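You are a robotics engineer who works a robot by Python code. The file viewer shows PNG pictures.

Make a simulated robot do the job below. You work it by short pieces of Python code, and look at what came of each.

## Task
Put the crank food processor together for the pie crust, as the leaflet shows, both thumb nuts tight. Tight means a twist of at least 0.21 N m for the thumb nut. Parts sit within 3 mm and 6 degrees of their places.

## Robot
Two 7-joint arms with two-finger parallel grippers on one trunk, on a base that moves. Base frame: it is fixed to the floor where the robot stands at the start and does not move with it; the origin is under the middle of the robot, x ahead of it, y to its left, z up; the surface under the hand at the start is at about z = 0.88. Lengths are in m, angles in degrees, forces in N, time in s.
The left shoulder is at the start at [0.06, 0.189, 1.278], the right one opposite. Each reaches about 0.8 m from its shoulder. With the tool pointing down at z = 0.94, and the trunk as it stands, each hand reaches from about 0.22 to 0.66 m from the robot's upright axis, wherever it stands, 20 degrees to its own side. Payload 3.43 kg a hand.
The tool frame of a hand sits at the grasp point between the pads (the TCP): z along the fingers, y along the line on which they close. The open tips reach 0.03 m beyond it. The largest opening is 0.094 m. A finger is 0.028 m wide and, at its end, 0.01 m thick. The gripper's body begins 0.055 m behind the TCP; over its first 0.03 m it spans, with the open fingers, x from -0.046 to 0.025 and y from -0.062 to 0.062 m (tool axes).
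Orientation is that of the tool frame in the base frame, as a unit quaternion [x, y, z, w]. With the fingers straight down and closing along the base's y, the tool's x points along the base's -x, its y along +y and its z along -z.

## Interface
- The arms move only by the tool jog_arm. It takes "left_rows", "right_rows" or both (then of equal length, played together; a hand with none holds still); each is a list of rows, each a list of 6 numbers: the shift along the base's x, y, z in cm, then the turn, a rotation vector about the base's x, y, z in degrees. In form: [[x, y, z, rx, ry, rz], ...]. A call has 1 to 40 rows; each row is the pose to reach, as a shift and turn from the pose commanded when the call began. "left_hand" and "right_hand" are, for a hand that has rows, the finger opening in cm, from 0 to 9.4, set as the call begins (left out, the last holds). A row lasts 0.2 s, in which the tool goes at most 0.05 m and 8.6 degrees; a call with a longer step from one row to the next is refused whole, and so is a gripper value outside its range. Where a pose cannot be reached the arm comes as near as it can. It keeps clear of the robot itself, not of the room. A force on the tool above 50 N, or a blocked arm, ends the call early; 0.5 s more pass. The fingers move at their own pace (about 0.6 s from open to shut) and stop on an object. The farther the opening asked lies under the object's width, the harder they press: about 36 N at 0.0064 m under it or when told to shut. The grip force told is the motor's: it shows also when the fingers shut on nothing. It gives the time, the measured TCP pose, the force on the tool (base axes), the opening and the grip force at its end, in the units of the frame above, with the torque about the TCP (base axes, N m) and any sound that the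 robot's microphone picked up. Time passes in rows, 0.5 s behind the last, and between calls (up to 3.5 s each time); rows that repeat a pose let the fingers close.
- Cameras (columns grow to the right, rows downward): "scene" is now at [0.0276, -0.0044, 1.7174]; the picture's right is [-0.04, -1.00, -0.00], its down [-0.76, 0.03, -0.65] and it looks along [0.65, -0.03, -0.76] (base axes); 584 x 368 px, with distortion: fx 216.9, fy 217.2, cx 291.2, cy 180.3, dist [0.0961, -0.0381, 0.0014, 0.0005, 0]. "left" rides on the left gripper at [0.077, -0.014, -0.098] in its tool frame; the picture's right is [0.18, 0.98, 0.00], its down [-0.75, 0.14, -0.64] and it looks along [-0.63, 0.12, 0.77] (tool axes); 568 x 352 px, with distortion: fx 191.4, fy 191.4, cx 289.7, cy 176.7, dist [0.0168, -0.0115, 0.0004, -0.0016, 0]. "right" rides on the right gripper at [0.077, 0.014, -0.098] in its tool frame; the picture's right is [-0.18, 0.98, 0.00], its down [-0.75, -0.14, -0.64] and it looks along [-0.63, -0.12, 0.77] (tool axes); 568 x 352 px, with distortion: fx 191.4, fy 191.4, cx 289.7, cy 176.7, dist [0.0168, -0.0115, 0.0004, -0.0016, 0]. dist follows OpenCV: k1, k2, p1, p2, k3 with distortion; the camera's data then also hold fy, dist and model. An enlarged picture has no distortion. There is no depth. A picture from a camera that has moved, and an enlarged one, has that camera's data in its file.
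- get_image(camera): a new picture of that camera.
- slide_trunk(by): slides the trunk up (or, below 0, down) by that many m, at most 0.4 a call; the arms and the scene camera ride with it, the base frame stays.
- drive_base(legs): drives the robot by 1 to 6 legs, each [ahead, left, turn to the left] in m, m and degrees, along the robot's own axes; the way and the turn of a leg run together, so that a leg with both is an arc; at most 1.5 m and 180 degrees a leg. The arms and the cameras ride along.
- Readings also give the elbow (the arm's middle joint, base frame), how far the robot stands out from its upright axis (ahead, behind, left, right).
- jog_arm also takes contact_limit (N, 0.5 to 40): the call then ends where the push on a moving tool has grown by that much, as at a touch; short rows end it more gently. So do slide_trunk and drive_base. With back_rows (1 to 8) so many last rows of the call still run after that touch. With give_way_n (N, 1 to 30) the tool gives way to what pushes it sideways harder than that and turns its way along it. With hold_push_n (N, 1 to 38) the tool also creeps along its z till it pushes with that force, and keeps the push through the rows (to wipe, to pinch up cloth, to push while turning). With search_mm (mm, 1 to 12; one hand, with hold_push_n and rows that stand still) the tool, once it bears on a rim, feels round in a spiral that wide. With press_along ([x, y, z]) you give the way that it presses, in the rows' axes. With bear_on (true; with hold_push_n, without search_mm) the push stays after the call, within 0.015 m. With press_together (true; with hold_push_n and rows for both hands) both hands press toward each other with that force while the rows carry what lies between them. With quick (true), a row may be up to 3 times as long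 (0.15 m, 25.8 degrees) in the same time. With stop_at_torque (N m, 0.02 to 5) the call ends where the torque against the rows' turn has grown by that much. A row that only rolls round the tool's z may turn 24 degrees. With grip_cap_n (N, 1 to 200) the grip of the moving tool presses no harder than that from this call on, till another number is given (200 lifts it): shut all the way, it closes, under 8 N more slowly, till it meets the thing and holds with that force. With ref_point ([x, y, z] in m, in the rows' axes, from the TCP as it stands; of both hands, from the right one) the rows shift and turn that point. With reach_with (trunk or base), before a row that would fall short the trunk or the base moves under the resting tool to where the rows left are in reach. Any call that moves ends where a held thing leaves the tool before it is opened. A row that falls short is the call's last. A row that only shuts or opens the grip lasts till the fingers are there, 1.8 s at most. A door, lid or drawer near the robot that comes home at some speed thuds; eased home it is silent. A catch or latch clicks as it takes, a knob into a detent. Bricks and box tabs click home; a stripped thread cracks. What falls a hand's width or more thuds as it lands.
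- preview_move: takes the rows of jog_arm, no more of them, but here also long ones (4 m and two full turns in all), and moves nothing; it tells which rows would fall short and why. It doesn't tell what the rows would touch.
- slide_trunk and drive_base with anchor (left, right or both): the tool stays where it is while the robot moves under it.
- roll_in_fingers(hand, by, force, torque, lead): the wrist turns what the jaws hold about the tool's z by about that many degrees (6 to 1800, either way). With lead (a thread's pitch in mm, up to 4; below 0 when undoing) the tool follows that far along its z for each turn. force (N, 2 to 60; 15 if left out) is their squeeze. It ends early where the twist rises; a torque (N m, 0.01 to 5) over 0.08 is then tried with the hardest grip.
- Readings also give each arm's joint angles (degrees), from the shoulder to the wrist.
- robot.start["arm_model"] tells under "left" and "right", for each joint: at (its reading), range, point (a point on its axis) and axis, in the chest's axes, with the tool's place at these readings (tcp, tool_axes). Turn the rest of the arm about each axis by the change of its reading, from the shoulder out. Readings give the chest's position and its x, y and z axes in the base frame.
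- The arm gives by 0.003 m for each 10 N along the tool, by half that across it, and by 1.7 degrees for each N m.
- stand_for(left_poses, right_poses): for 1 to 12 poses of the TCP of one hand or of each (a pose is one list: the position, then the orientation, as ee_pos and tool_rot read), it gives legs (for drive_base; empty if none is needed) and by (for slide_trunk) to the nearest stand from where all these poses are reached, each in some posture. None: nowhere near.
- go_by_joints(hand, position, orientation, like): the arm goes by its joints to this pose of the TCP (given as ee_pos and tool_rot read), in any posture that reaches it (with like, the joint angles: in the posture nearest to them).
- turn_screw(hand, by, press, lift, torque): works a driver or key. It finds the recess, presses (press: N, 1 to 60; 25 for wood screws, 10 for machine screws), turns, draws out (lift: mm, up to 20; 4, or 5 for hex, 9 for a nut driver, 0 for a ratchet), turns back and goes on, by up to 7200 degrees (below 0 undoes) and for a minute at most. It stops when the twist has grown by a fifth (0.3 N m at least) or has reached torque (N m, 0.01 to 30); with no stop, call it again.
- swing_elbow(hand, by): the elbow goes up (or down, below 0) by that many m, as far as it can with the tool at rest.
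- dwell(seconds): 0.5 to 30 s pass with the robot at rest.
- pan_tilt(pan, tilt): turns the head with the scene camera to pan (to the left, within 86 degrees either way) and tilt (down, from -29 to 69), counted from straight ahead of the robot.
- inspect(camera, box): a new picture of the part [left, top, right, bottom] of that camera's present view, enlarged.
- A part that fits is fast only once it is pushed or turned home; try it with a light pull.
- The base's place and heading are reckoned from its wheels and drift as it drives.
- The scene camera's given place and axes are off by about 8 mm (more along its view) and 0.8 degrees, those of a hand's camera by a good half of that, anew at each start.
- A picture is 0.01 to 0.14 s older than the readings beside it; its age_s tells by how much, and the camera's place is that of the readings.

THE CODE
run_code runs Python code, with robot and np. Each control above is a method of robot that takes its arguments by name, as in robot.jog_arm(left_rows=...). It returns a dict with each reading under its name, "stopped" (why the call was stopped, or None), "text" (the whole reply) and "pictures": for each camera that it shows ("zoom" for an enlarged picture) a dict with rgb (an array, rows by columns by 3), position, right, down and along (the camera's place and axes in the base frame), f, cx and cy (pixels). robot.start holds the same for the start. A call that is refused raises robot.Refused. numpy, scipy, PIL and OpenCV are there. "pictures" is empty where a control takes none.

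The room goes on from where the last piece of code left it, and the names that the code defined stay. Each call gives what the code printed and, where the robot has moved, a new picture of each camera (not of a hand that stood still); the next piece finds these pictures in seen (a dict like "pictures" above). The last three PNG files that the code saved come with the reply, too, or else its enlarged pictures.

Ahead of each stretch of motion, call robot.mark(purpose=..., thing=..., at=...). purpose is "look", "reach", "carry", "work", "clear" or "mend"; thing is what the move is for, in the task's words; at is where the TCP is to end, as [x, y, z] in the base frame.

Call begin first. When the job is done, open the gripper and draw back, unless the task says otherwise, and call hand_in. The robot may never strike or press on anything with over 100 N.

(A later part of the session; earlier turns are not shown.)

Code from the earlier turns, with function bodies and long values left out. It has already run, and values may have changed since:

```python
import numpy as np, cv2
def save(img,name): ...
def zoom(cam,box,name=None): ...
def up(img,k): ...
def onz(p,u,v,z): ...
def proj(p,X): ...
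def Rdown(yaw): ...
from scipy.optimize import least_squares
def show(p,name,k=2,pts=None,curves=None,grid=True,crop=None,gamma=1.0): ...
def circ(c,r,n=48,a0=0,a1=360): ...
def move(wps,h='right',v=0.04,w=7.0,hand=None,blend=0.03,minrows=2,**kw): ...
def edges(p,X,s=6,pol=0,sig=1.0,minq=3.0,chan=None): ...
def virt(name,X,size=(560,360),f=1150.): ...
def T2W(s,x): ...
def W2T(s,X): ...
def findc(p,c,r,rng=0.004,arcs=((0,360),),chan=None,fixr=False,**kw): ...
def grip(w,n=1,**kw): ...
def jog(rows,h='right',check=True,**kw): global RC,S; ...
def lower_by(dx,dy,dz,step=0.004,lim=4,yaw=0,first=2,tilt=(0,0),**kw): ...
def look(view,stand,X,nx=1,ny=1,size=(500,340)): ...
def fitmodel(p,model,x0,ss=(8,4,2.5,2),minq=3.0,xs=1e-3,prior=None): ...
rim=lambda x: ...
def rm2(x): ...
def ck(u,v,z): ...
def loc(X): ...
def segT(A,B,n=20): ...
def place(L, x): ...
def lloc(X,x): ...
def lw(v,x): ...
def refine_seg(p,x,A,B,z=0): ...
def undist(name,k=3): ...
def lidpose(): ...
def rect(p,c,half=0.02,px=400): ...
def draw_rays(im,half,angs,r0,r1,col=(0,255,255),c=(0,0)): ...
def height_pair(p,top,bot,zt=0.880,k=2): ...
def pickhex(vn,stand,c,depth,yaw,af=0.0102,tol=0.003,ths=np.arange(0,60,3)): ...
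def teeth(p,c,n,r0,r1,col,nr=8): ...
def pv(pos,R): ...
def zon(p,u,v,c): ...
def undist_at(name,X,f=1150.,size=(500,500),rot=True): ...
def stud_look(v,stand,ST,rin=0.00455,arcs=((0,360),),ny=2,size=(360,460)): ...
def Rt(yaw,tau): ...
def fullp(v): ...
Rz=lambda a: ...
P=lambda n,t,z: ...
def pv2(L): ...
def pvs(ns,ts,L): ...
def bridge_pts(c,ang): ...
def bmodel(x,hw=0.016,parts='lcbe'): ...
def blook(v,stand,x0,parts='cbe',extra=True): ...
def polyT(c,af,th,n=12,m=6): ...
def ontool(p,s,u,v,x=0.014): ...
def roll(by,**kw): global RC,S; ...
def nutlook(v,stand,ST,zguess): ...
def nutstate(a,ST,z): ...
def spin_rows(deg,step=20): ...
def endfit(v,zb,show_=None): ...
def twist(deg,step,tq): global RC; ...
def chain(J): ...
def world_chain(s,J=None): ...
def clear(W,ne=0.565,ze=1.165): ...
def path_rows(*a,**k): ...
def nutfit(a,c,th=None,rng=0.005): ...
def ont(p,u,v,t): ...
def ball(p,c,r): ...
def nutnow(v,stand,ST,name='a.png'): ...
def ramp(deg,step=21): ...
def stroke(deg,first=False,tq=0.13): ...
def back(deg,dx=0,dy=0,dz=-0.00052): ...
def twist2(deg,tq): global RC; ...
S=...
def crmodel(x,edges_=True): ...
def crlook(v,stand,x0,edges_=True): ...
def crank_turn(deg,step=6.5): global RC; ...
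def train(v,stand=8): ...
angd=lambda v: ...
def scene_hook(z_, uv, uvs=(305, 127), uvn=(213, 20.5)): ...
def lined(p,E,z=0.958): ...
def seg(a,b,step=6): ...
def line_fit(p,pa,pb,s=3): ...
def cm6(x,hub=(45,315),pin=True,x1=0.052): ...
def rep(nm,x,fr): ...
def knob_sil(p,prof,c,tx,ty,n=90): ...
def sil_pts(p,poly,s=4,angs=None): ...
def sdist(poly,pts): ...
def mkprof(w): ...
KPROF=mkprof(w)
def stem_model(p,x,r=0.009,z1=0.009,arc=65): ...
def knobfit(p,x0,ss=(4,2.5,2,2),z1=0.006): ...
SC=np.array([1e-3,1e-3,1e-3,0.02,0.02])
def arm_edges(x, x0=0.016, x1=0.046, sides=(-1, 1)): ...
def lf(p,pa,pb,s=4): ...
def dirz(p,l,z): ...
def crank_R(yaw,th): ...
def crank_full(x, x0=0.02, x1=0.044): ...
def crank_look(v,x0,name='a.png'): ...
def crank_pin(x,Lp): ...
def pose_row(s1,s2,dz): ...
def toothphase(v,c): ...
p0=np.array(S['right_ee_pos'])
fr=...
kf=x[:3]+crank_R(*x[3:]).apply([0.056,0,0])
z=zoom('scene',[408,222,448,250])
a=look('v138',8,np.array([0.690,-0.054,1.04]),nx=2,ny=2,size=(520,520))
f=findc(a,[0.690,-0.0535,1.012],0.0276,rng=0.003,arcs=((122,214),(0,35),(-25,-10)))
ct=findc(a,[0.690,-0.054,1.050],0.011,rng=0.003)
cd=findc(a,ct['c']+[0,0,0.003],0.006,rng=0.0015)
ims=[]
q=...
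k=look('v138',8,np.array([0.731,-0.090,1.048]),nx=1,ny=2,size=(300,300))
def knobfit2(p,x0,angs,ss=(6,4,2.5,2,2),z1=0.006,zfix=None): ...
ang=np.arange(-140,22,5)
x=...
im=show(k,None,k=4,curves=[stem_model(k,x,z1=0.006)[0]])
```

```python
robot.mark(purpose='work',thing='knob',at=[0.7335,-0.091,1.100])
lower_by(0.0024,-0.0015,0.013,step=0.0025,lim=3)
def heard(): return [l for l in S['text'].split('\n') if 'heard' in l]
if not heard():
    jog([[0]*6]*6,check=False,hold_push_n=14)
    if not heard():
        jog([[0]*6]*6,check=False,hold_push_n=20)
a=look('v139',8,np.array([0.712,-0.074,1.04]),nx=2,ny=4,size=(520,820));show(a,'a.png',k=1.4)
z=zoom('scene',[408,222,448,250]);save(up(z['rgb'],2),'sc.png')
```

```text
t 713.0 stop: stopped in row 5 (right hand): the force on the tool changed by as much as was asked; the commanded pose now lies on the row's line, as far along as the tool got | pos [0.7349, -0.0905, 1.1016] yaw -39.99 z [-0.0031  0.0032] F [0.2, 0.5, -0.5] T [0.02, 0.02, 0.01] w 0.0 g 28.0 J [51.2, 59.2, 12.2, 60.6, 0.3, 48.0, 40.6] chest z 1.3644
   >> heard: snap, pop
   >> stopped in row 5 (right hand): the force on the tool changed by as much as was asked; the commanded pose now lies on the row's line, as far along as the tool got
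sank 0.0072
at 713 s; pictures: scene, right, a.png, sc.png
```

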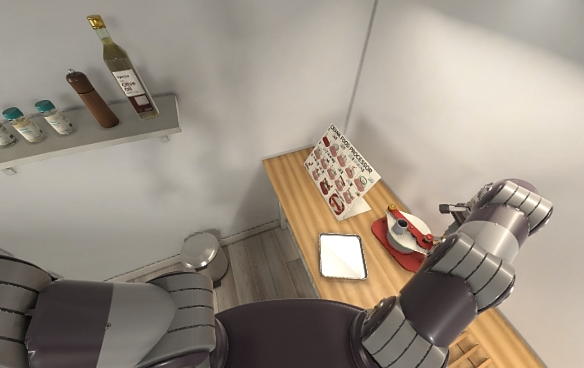

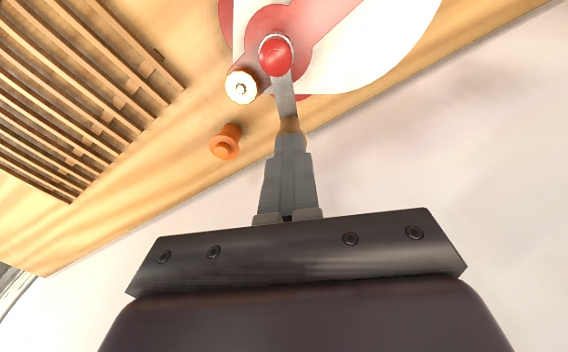

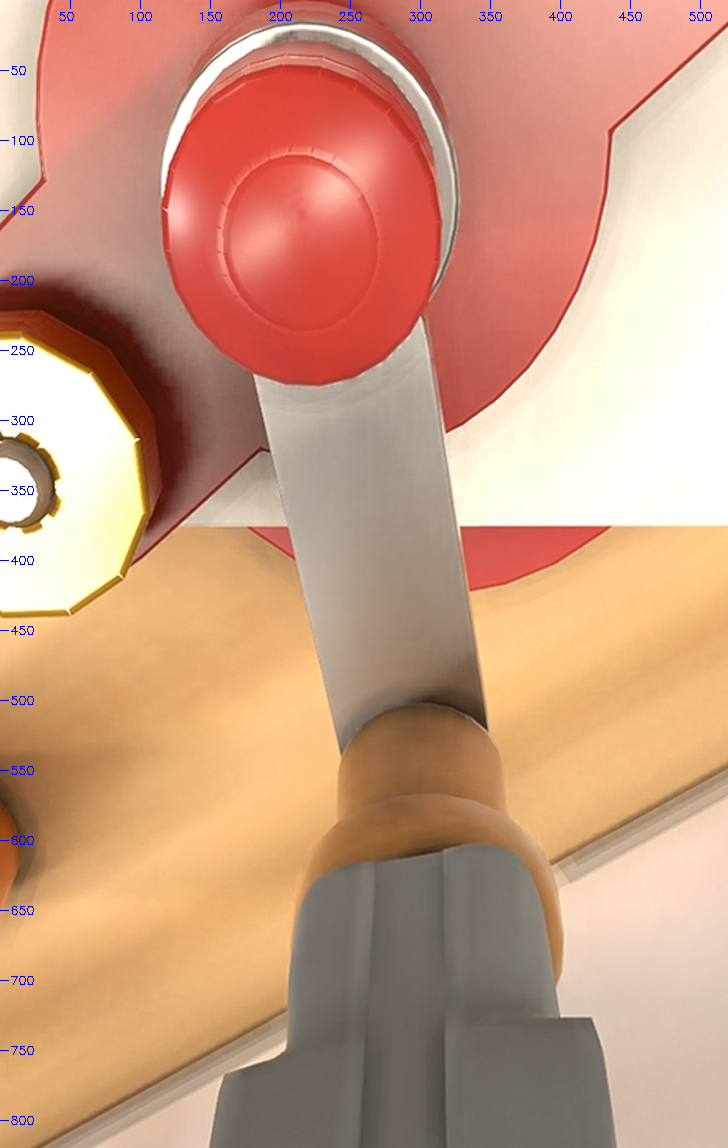

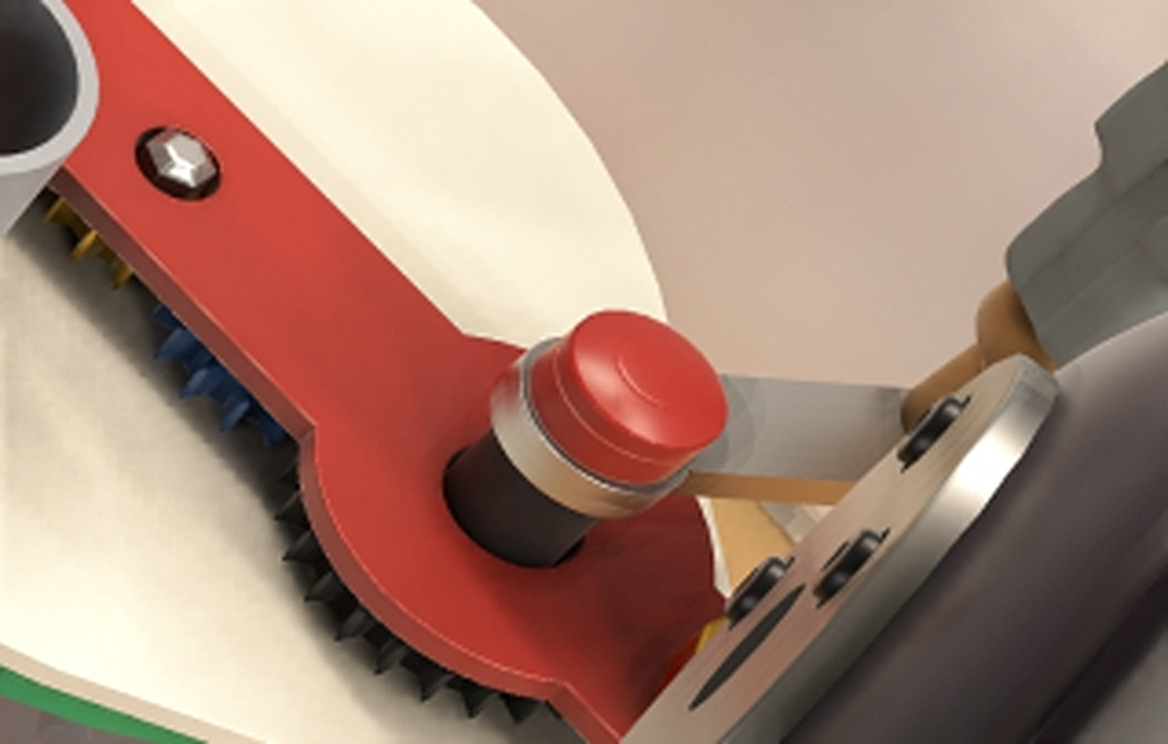

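```python
e=np.array([np.cos(np.radians(-41)),np.sin(np.radians(-41)),0]);AX=np.array([0.6897,-0.0532,0]);p0=np.array(S['right_ee_pos'])
robot.mark(purpose='mend',thing='cap',at=[0.689,-0.053,1.083])
move([([p0[0],p0[1],1.112],None),(AX+0.020*e+[0,0,1.112],None),(AX+0.007*e+[0,0,1.0905],None)],v=0.02,blend=0.008)
a=look('v140',8,np.array([0.689,-0.0535,1.040]),nx=2,ny=2,size=(520,460));i0=show(a,None,k=1.5)
rows=[[*(100*(-e*0.0011*i+[0,0,-0.001*i])),0,0,0] for i in range(1,10)]
jog(rows,contact_limit=3.5)
a=look('v141',8,np.array([0.689,-0.0535,1.040]),nx=2,ny=2,size=(520,460));save(np.hstack([i0,show(a,None,k=1.5)]),'a.png')
z=zoom('scene',[408,222,448,250]);save(up(z['rgb'],2),'sc.png')
```

```text
t 714.5 stop: None | pos [0.6934, -0.0577, 1.0915] yaw -39.99 z [-0.0012  0.0026] F [0.2, -0.1, 0.5] T [-0.01, -0.04, 0.0] w 0.0 g 27.9 J [47.1, 51.7, 18.1, 71.0, 0.3, 39.2, 44.6] chest z 1.3644
t 716.9 stop: stopped in row 9 (right hand): the force on the tool changed by as much as was asked; the commanded pose now lies on the row's line, as far along as the tool got | pos [0.687, -0.0539, 1.0858] yaw -39.99 z [-0.0005  0.0044] F [-0.4, -0.7, 1.4] T [-0.01, 0.01, 0.01] w 0.0 g 28.2 J [46.7, 51.4, 19.0, 72.0, 0.5, 37.6, 45.0] chest z 1.3644
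   >> stopped in row 9 (right hand): the force on the tool changed by as much as was asked; the commanded pose now lies on the row's line, as far along as the tool got
at 717 s; pictures: scene, right, a.png, sc.png
```

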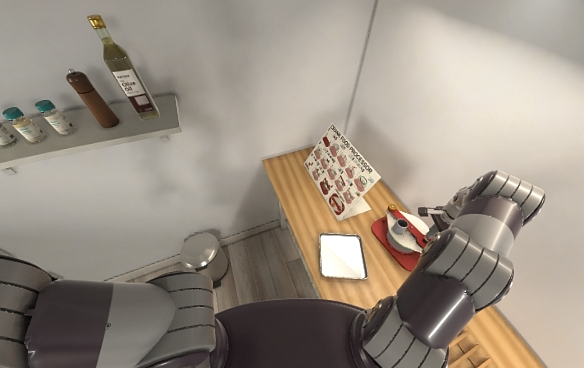

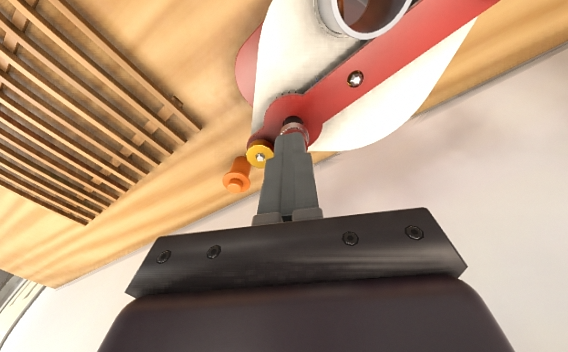

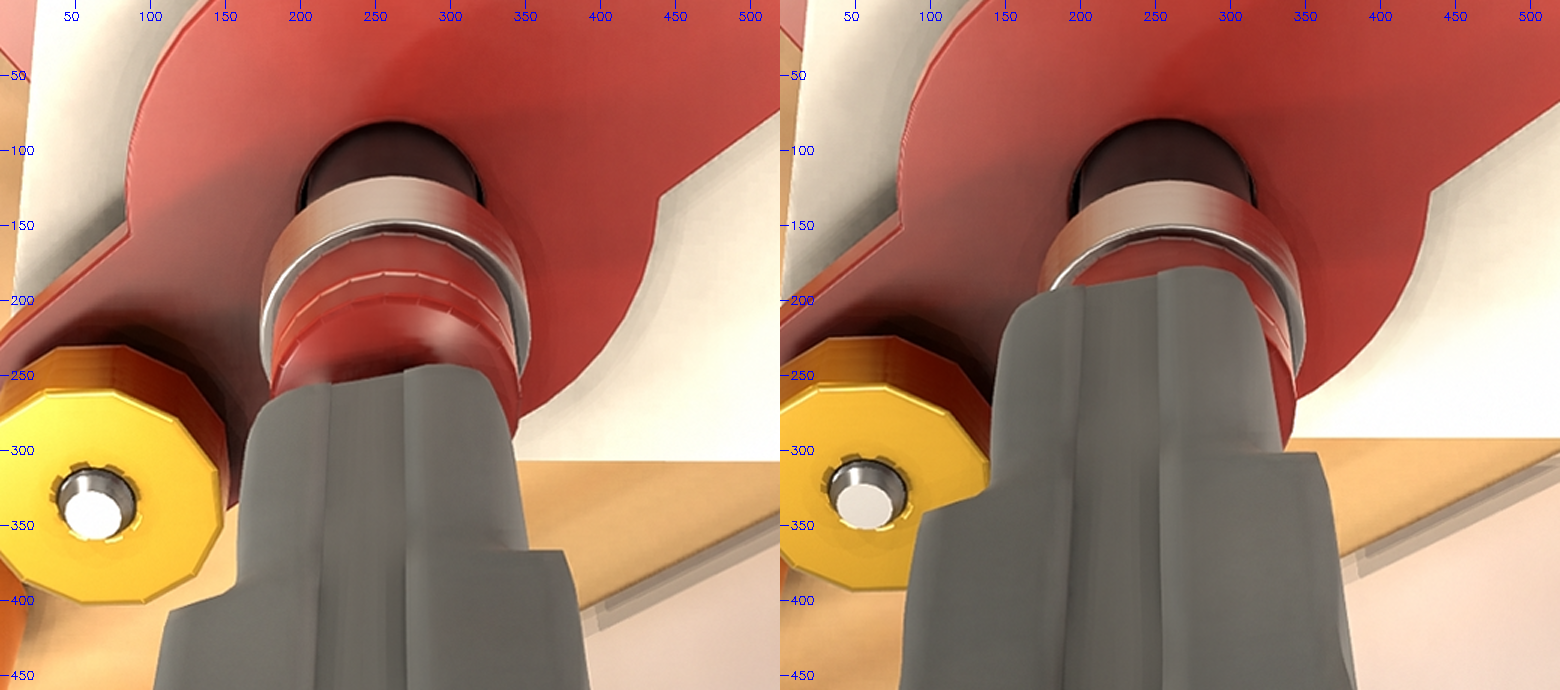

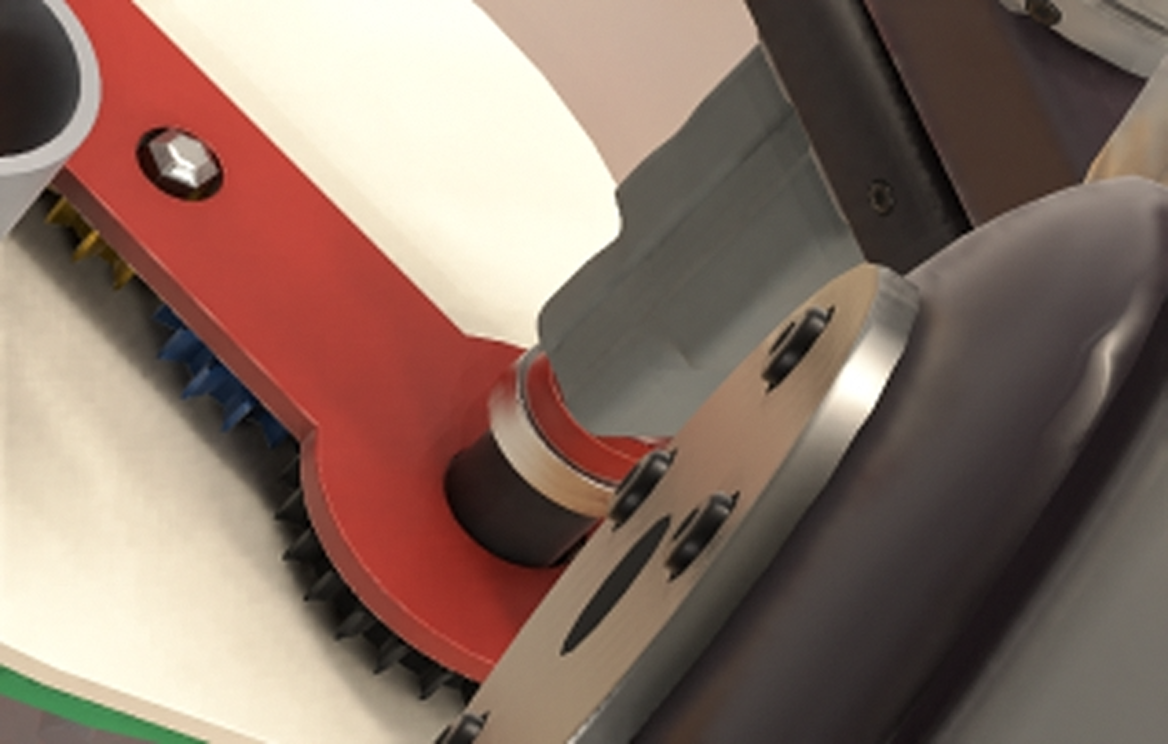

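```python
robot.mark(purpose='work',thing='cap',at=[0.687,-0.054,1.084])
jog([[0]*6]*7,check=False,hold_push_n=20)
a=look('v142',8,np.array([0.689,-0.0535,1.040]),nx=2,ny=2,size=(520,460));show(a,'a.png',k=1.8)
z=zoom('scene',[408,222,448,250]);save(up(z['rgb'],2),'sc.png')
```

```text
t 718.4 stop: None | pos [0.6867, -0.0531, 1.0835] yaw -39.88 z [0.0058 0.0043] F [0.4, 0.0, 20.6] T [-0.03, -0.01, 0.0] w 0.0 g 28.2 J [46.6, 51.8, 19.0, 71.6, 0.4, 37.2, 45.1] chest z 1.3648
   >> heard: snap
at 718 s; pictures: scene, a.png, sc.png
```

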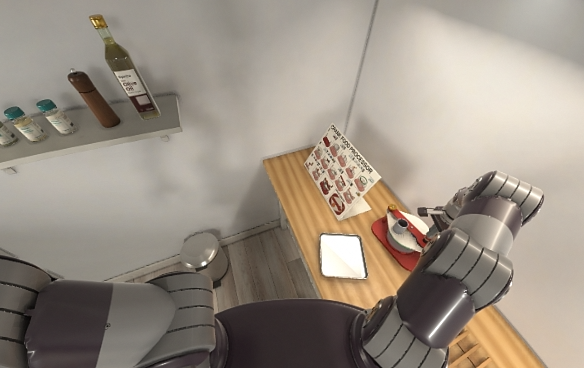

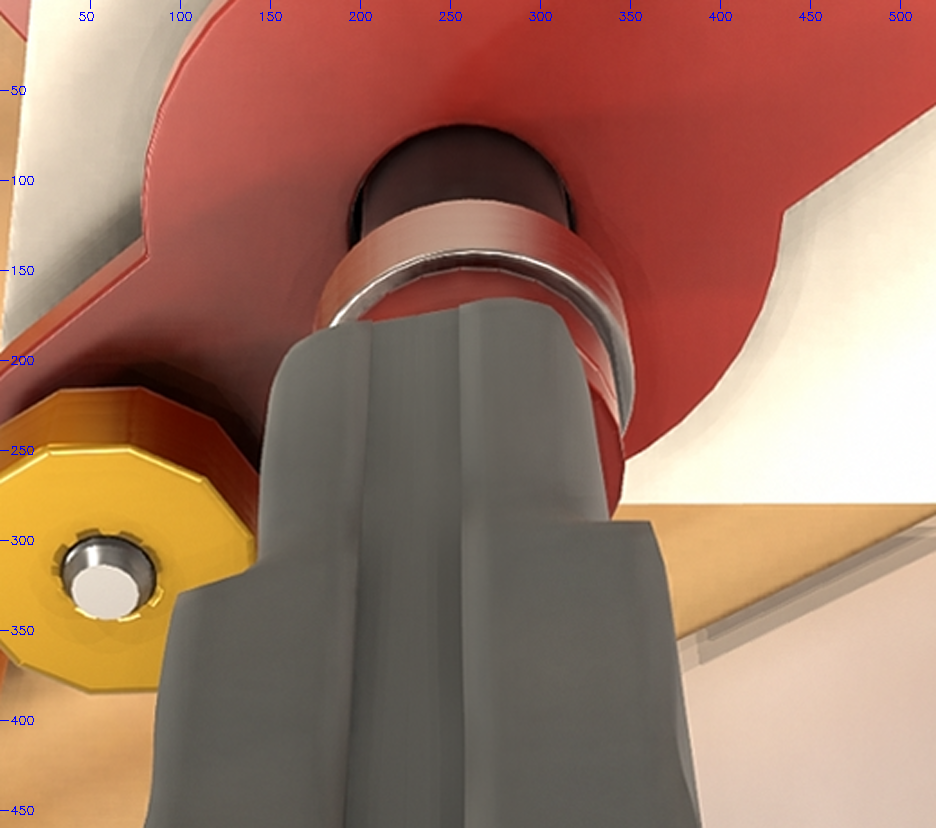

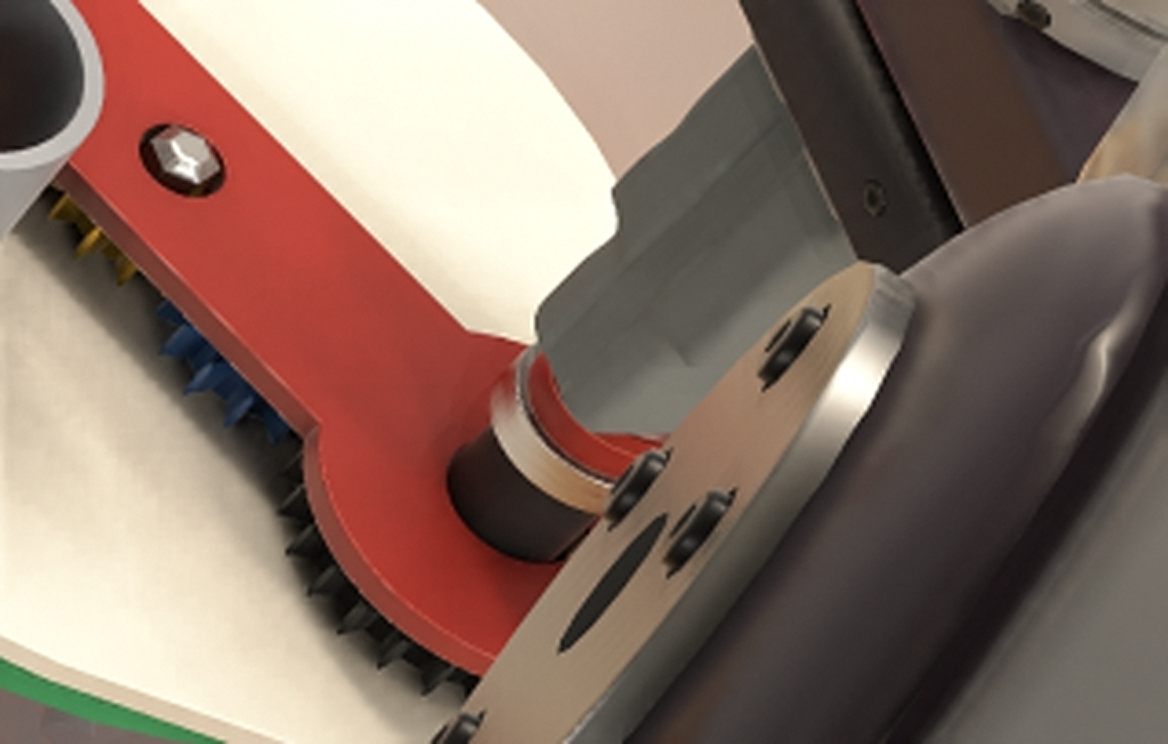

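```python
p0=np.array(S['right_ee_pos'])
robot.mark(purpose='clear',thing='cap',at=[0.697,-0.075,1.125])
move([([p0[0],p0[1],1.130],None),([0.697,-0.075,1.136],Rdown(-40))],v=0.03,blend=0.012)
print(heard())
a=look('v143',8,np.array([0.706,-0.068,1.04]),nx=3,ny=4,size=(640,700));show(a,'a.png',k=1.6)
z=zoom('scene',[408,222,448,250]);save(up(z['rgb'],2),'sc.png')
```

```text
t 719.7 stop: None | pos [0.6977, -0.075, 1.1289] yaw -39.88 z [-0.007  -0.0017] F [0.4, -1.0, -0.5] T [0.0, 0.0, 0.01] w 0.0 g 28.4 J [49.2, 48.0, 16.7, 71.8, 0.0, 43.8, 42.8] chest z 1.3637
[]
at 720 s; pictures: scene, right, left, a.png, sc.png
```

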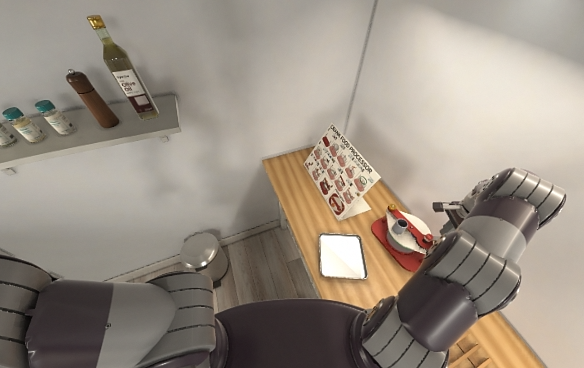

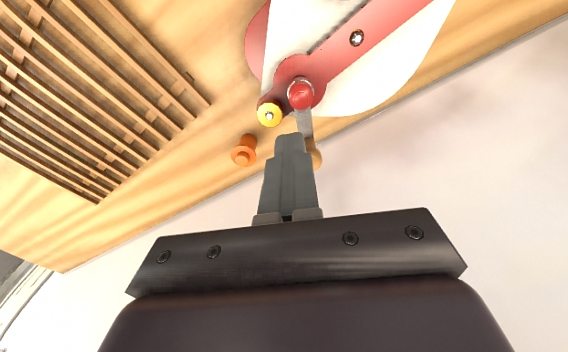

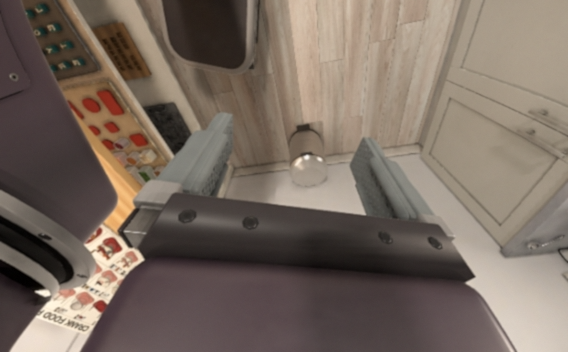

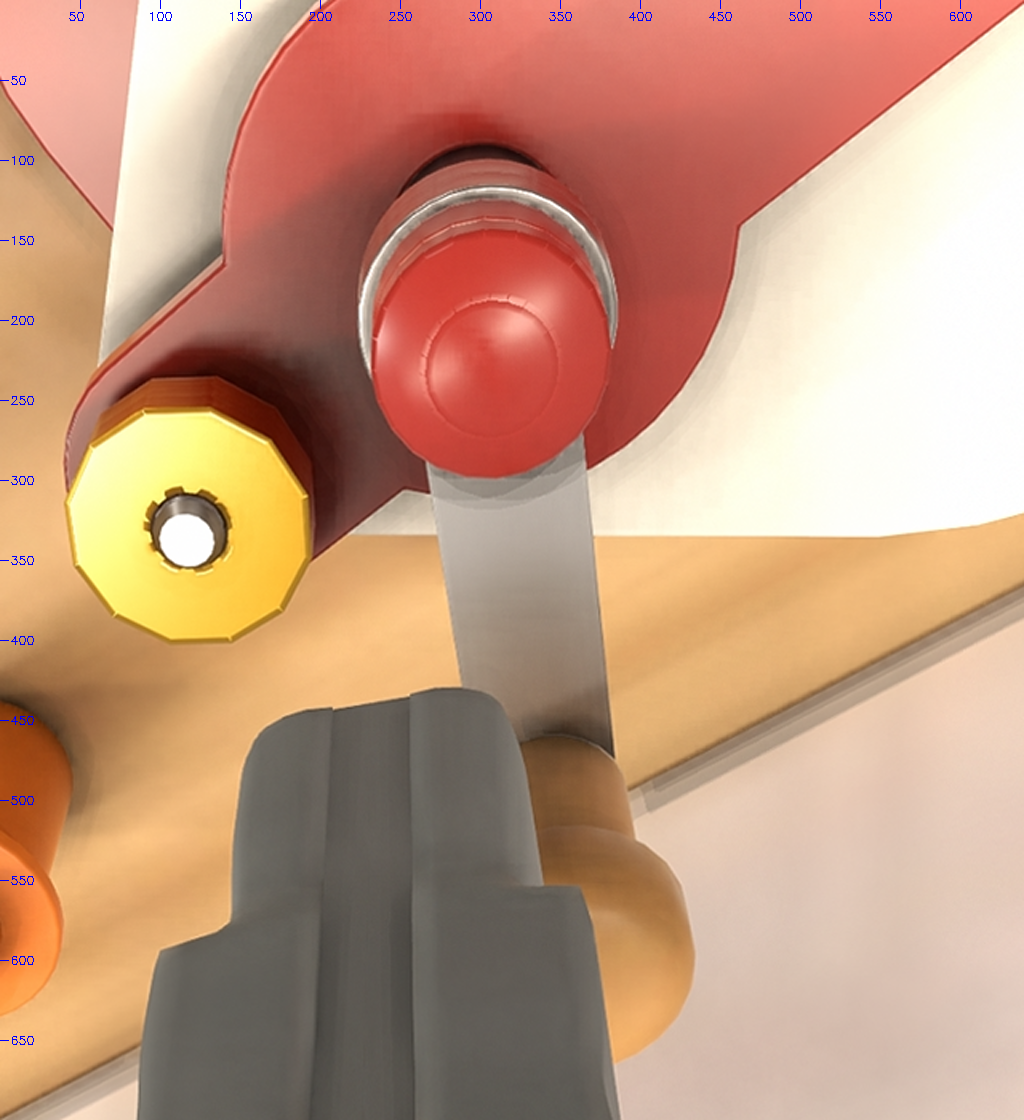

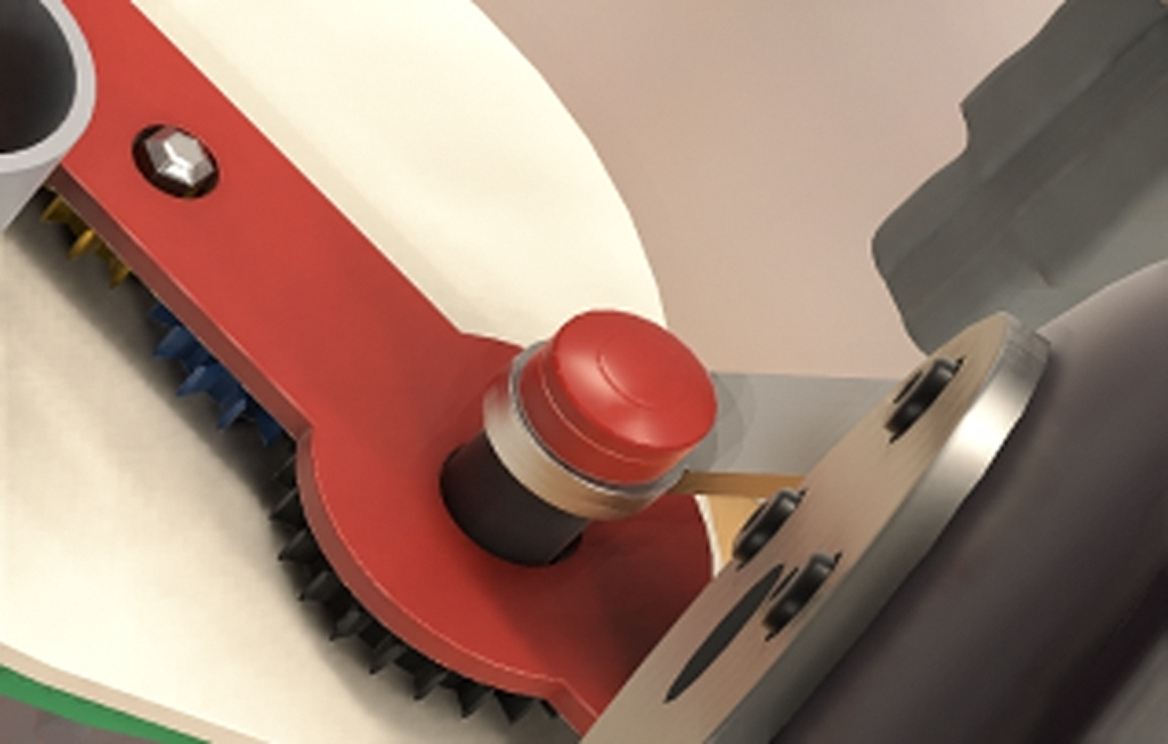

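```python
q=fullp('v143');PU=onz(q,242,160,0.951);print(PU)
robot.mark(purpose='reach',thing='pusher',at=[0.703,-0.215,0.973])
move([([0.700,-0.16,1.125],None),([0.7033,-0.215,1.07],None),([0.7033,-0.215,1.005],Rdown(-40))],v=0.04,blend=0.03,hand=4.2)
a=look('v144',8,np.array([0.7033,-0.215,0.92]),nx=2,ny=3,size=(520,620))
f=findc(a,[0.7033,-0.215,0.939],0.0228,rng=0.006);print('flange',f['c'],f['r'],f['frac'])
show(a,'a.png',k=1.8,curves=[circ(f['c'],f['r'])])
```

```text
[ 0.7019 -0.2167  0.951 ]
t 721.6 stop: None | pos [0.7041, -0.2167, 1.0052] yaw -39.99 z [-0.0014 -0.0038] F [-0.4, 0.4, 0.5] T [0.02, -0.07, 0.02] w 0.0418 g 0.1 J [65.2, 69.3, 15.8, 56.2, -0.5, 38.9, 27.1] chest z 1.3637
flange [ 0.7038 -0.2194  0.939 ] 0.022862313767214936 0.7555555555555555
at 722 s; pictures: scene, right, a.png
```

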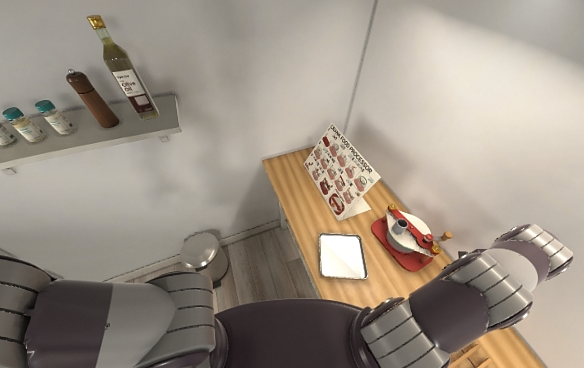

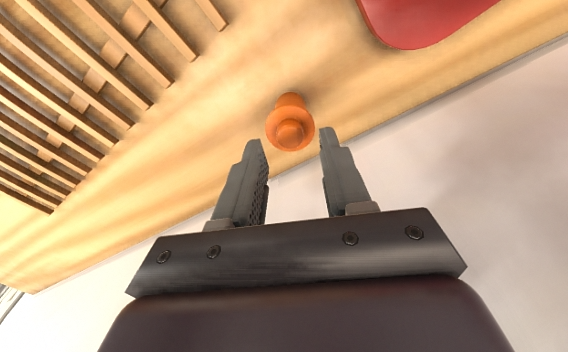

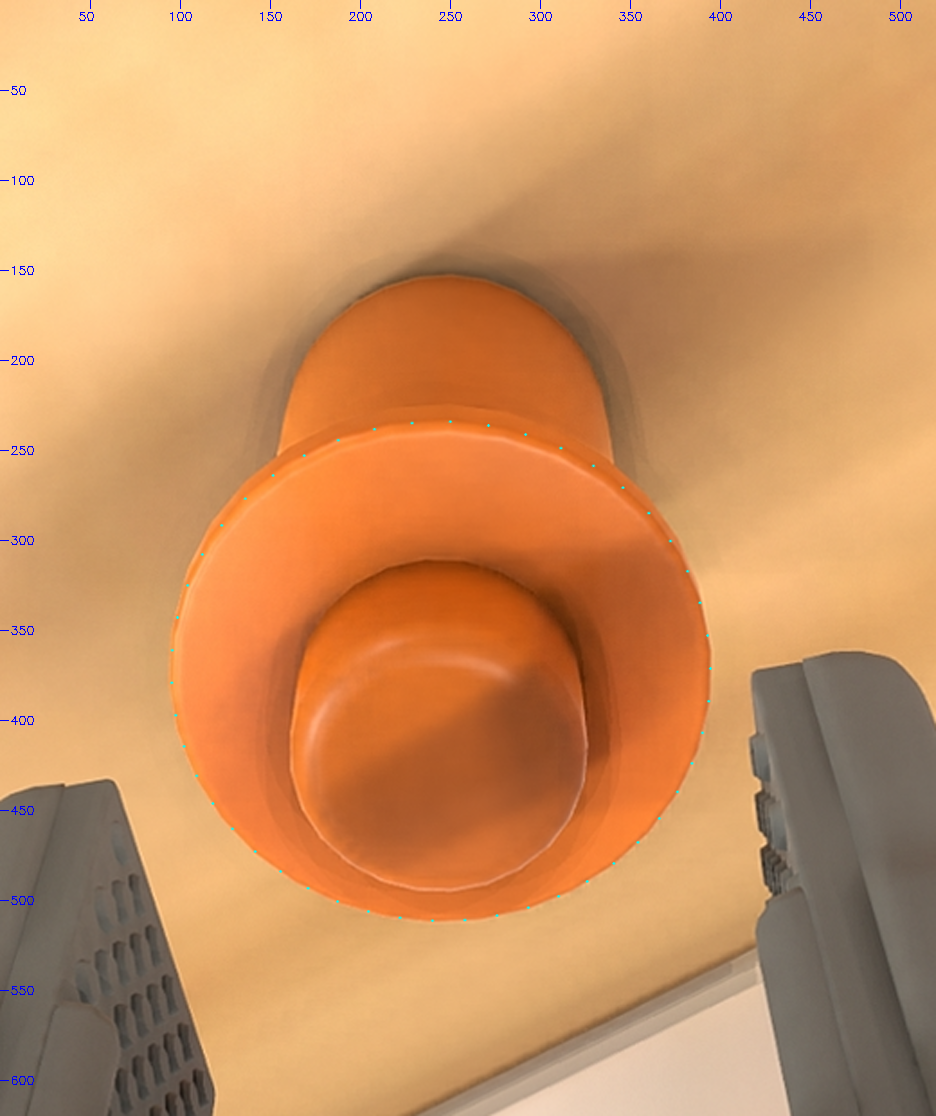

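```python
pf=findc(a,[0.7038,-0.2194,0.880],0.017,rng=0.003,arcs=((55,205),));print('foot',pf['c'],pf['r'],pf['frac'])
pf2=findc(a,pf['c'],0.0172,rng=0.002,arcs=((55,205),),fixr=True);print('foot fixed r',pf2['c'],pf2['frac'])
kb=findc(a,[0.7038,-0.2194,0.939],0.012,rng=0.002,arcs=((55,205),));print('knob foot',kb['c'],kb['r'],kb['frac'])
for z in (0.951,0.954,0.957):
    kt=findc(a,onz(a,244,420,z),0.012,rng=0.001,arcs=((-130,50),));print(z,'knob top',kt['c'],kt['r'],kt['frac'])
show(a,'a.png',k=3,crop=(80,130,410,530),curves=[circ(pf['c'],pf['r']),circ(kb['c'],kb['r']),circ(kt['c'],kt['r'])])
z=zoom('scene',[385,205,460,275]);save(up(z['rgb'],2),'sc.png')
```

```text
foot [ 0.7041 -0.2197  0.88  ] 0.017192115804208128 1.0
foot fixed r [ 0.7041 -0.2197  0.88  ] 1.0
knob foot [ 0.7038 -0.2196  0.939 ] 0.011779661786041585 0.8648648648648649
0.951 knob top [ 0.704  -0.2198  0.951 ] 0.011947747373383008 0.9555555555555556
0.954 knob top [ 0.703  -0.2185  0.954 ] 0.01170943650272507 0.9555555555555556
0.957 knob top [ 0.702  -0.2173  0.957 ] 0.011471882296003195 0.9555555555555556
at 722 s; pictures: a.png, sc.png
```

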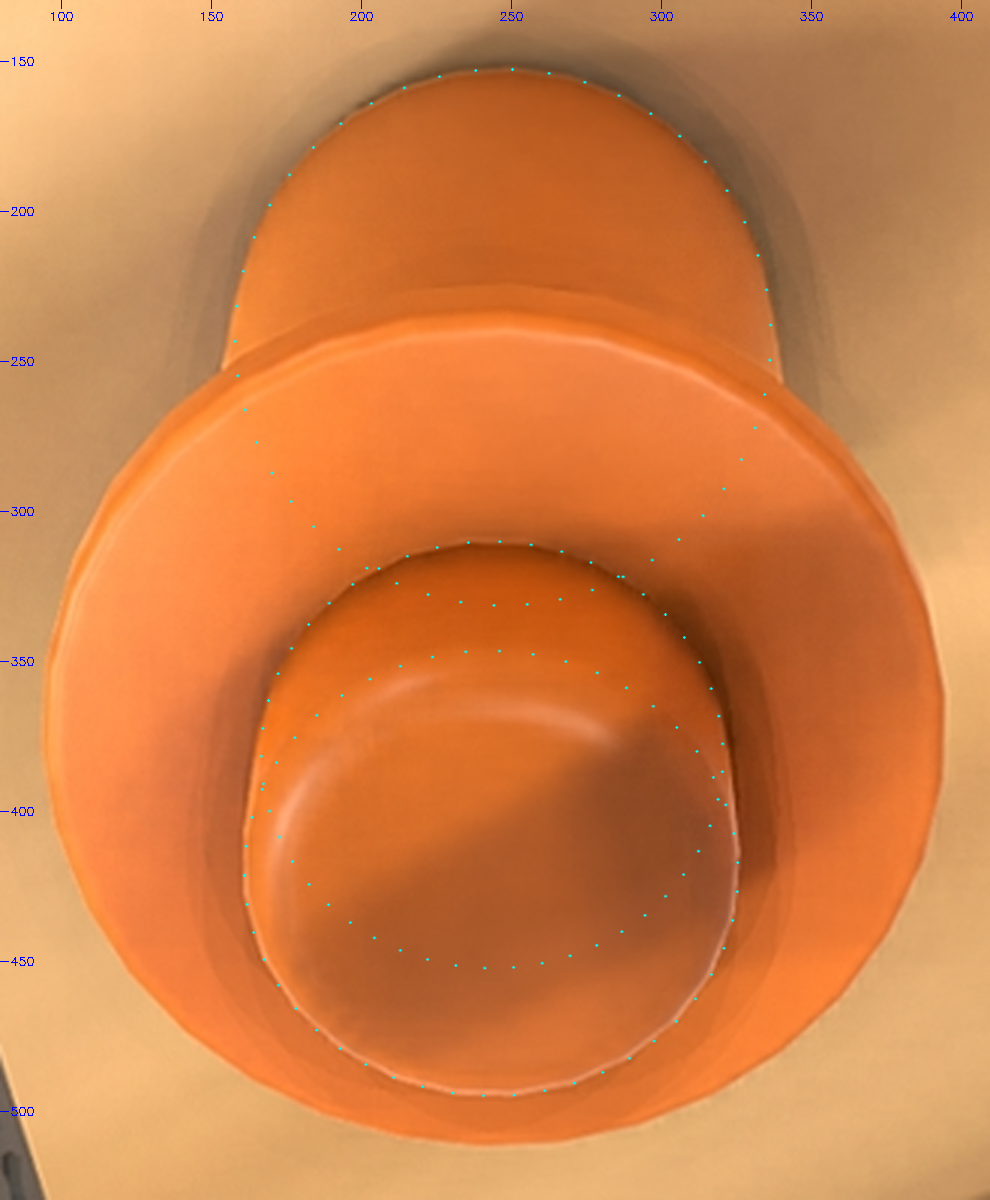

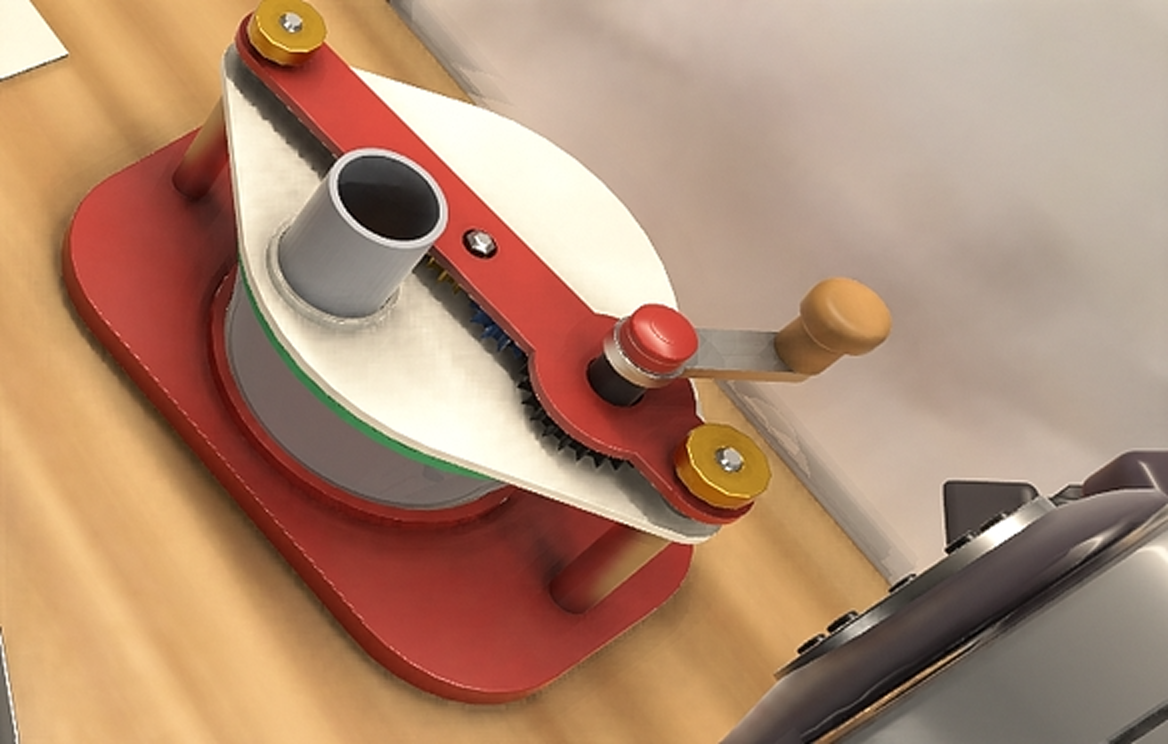

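```python
PF=pf['c'].copy()
move([([PF[0],PF[1],0.992],None),([PF[0],PF[1],0.9740],None)],v=0.018,blend=0.006)
a=look('v145',8,PF+[0,0,0.035],nx=2,ny=3,size=(520,620))
p2=findc(a,PF,0.0172,rng=0.003,arcs=((65,195),),fixr=True);e=W2T(S,p2['c']);print('before',p2['c'],p2['frac'],e)
if np.abs(e[:2]).max()<0.0025 and p2['frac']>0.6:
    grip(0)
    a=look('v146',8,PF+[0,0,0.035],nx=2,ny=3,size=(520,620))
    p2=findc(a,p2['c'],0.0172,rng=0.003,arcs=((65,195),),fixr=True);kb=findc(a,p2['c']+[0,0,0.059],0.0118,rng=0.002,arcs=((65,195),),fixr=True)
    print('held',p2['c'],p2['frac'],W2T(S,p2['c']),'knob foot',W2T(S,kb['c']),kb['frac'])
show(a,'a.png',k=1.6,curves=[circ(p2['c'],0.0172),circ(kb['c'],0.0118)])
```

```text
t 722.6 stop: None | pos [0.7044, -0.2189, 0.9715] yaw -39.99 z [-0.0051 -0.0024] F [0.3, -0.4, -0.1] T [0.0, 0.02, -0.01] w 0.0418 g 0.1 J [65.5, 75.4, 14.8, 51.7, -0.5, 38.2, 26.9] chest z 1.3637
before [ 0.704  -0.2192  0.88  ] 1.0 [-0.0001 -0.      0.0915]
t 723.5 stop: None | pos [0.7044, -0.2194, 0.9716] yaw -40.39 z [-0.0019  0.0007] F [0.3, -0.5, 1.8] T [0.0, 0.0, 0.02] w 0.0217 g 36.2 J [65.6, 75.4, 14.8, 51.7, 0.0, 38.2, 26.8] chest z 1.3637
held [ 0.7038 -0.2197  0.88  ] 1.0 [ 0.0001 -0.0005  0.0916] knob foot [ 0.0003 -0.      0.0326] 0.875
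at 724 s; pictures: scene, right, a.png
```

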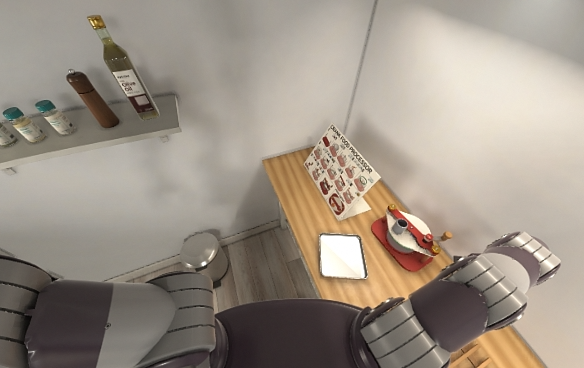

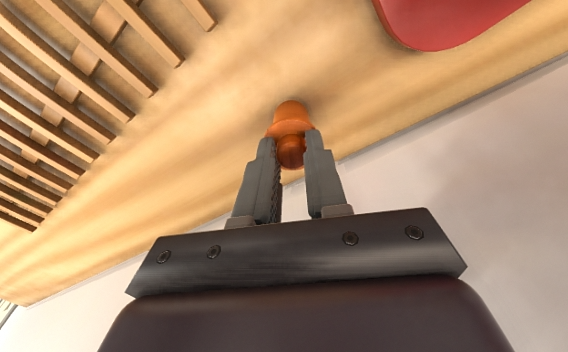

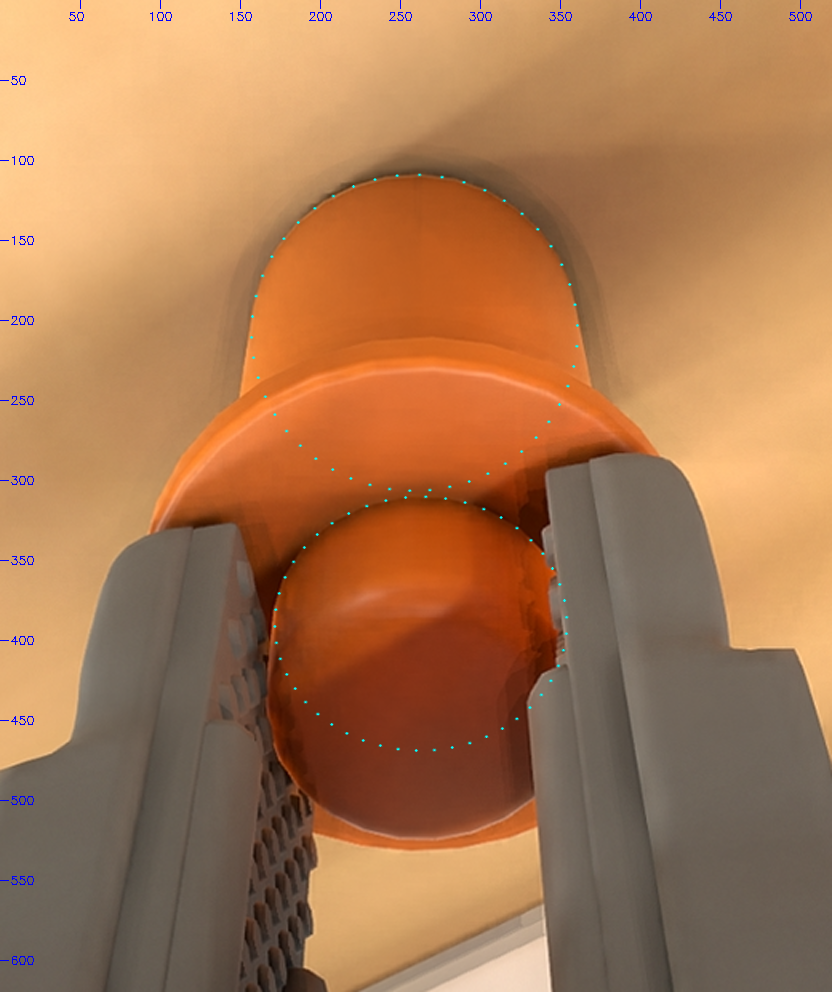

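```python
HP=W2T(S,p2['c']);TT=np.array([0.660,0.0402,1.052])
robot.mark(purpose='carry',thing='pusher',at=[0.660,0.040,1.089])
p0=np.array(S['right_ee_pos']);tg=TT+[0,0,0.033]-Rdown(-40).apply(HP)
move([([p0[0]-0.004,p0[1],1.08],None),([0.665,-0.15,tg[2]],None),([0.657,-0.05,tg[2]],None),(tg,Rdown(-40))],v=0.04,blend=0.04)
a=look('v147',8,TT+[0,0,0.03],nx=2,ny=4,size=(520,720))
pb=T2W(S,HP);p2=findc(a,pb,0.0172,rng=0.002,arcs=((65,195),),fixr=True);kb=findc(a,p2['c']+[0,0,0.059],0.0118,rng=0.002,arcs=((65,195),),fixr=True)
print('foot',p2['c'],p2['frac'],W2T(S,p2['c']),'knob foot',kb['c'],W2T(S,kb['c']),kb['frac'])
c1=findc(a,TT,0.0179,rng=0.002,arcs=((30,230),));c2=findc(a,TT,0.0208,rng=0.002,arcs=((20,240),));c3=findc(a,[TT[0],TT[1],0.997],0.0216,rng=0.002,arcs=((70,190),),fixr=True)
for c in (c1,c2,c3): print(c['c'],round(c['r'],5),round(c['frac'],2),(c['c']-p2['c'])[:2])
show(a,'a.png',k=1.6,curves=[circ(p2['c'],0.0172)]+[circ(c['c'],c['r']) for c in (c1,c2,c3)])
```

```text
t 726.6 stop: None | pos [0.6594, 0.0434, 1.1768] yaw -40.13 z [0.0026 0.0012] F [0.5, -0.3, -0.5] T [0.01, -0.01, -0.01] w 0.0217 g 36.1 J [34.3, 38.4, 18.4, 77.4, -0.1, 45.6, 57.7] chest z 1.365
foot [0.6592 0.0432 1.0852] 1.0 [ 0.0002 -0.0005  0.0916] knob foot [0.6592 0.0437 1.1442] [0.0003 0.     0.0326] 0.8125
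[0.6608 0.0417 1.052 ] 0.01811 0.96 [ 0.0016 -0.0015]
[0.6608 0.0417 1.052 ] 0.0209 0.76 [ 0.0017 -0.0016]
[0.6607 0.0419 0.997 ] 0.0216 1.0 [ 0.0016 -0.0013]
at 727 s; pictures: scene, right, a.png
```

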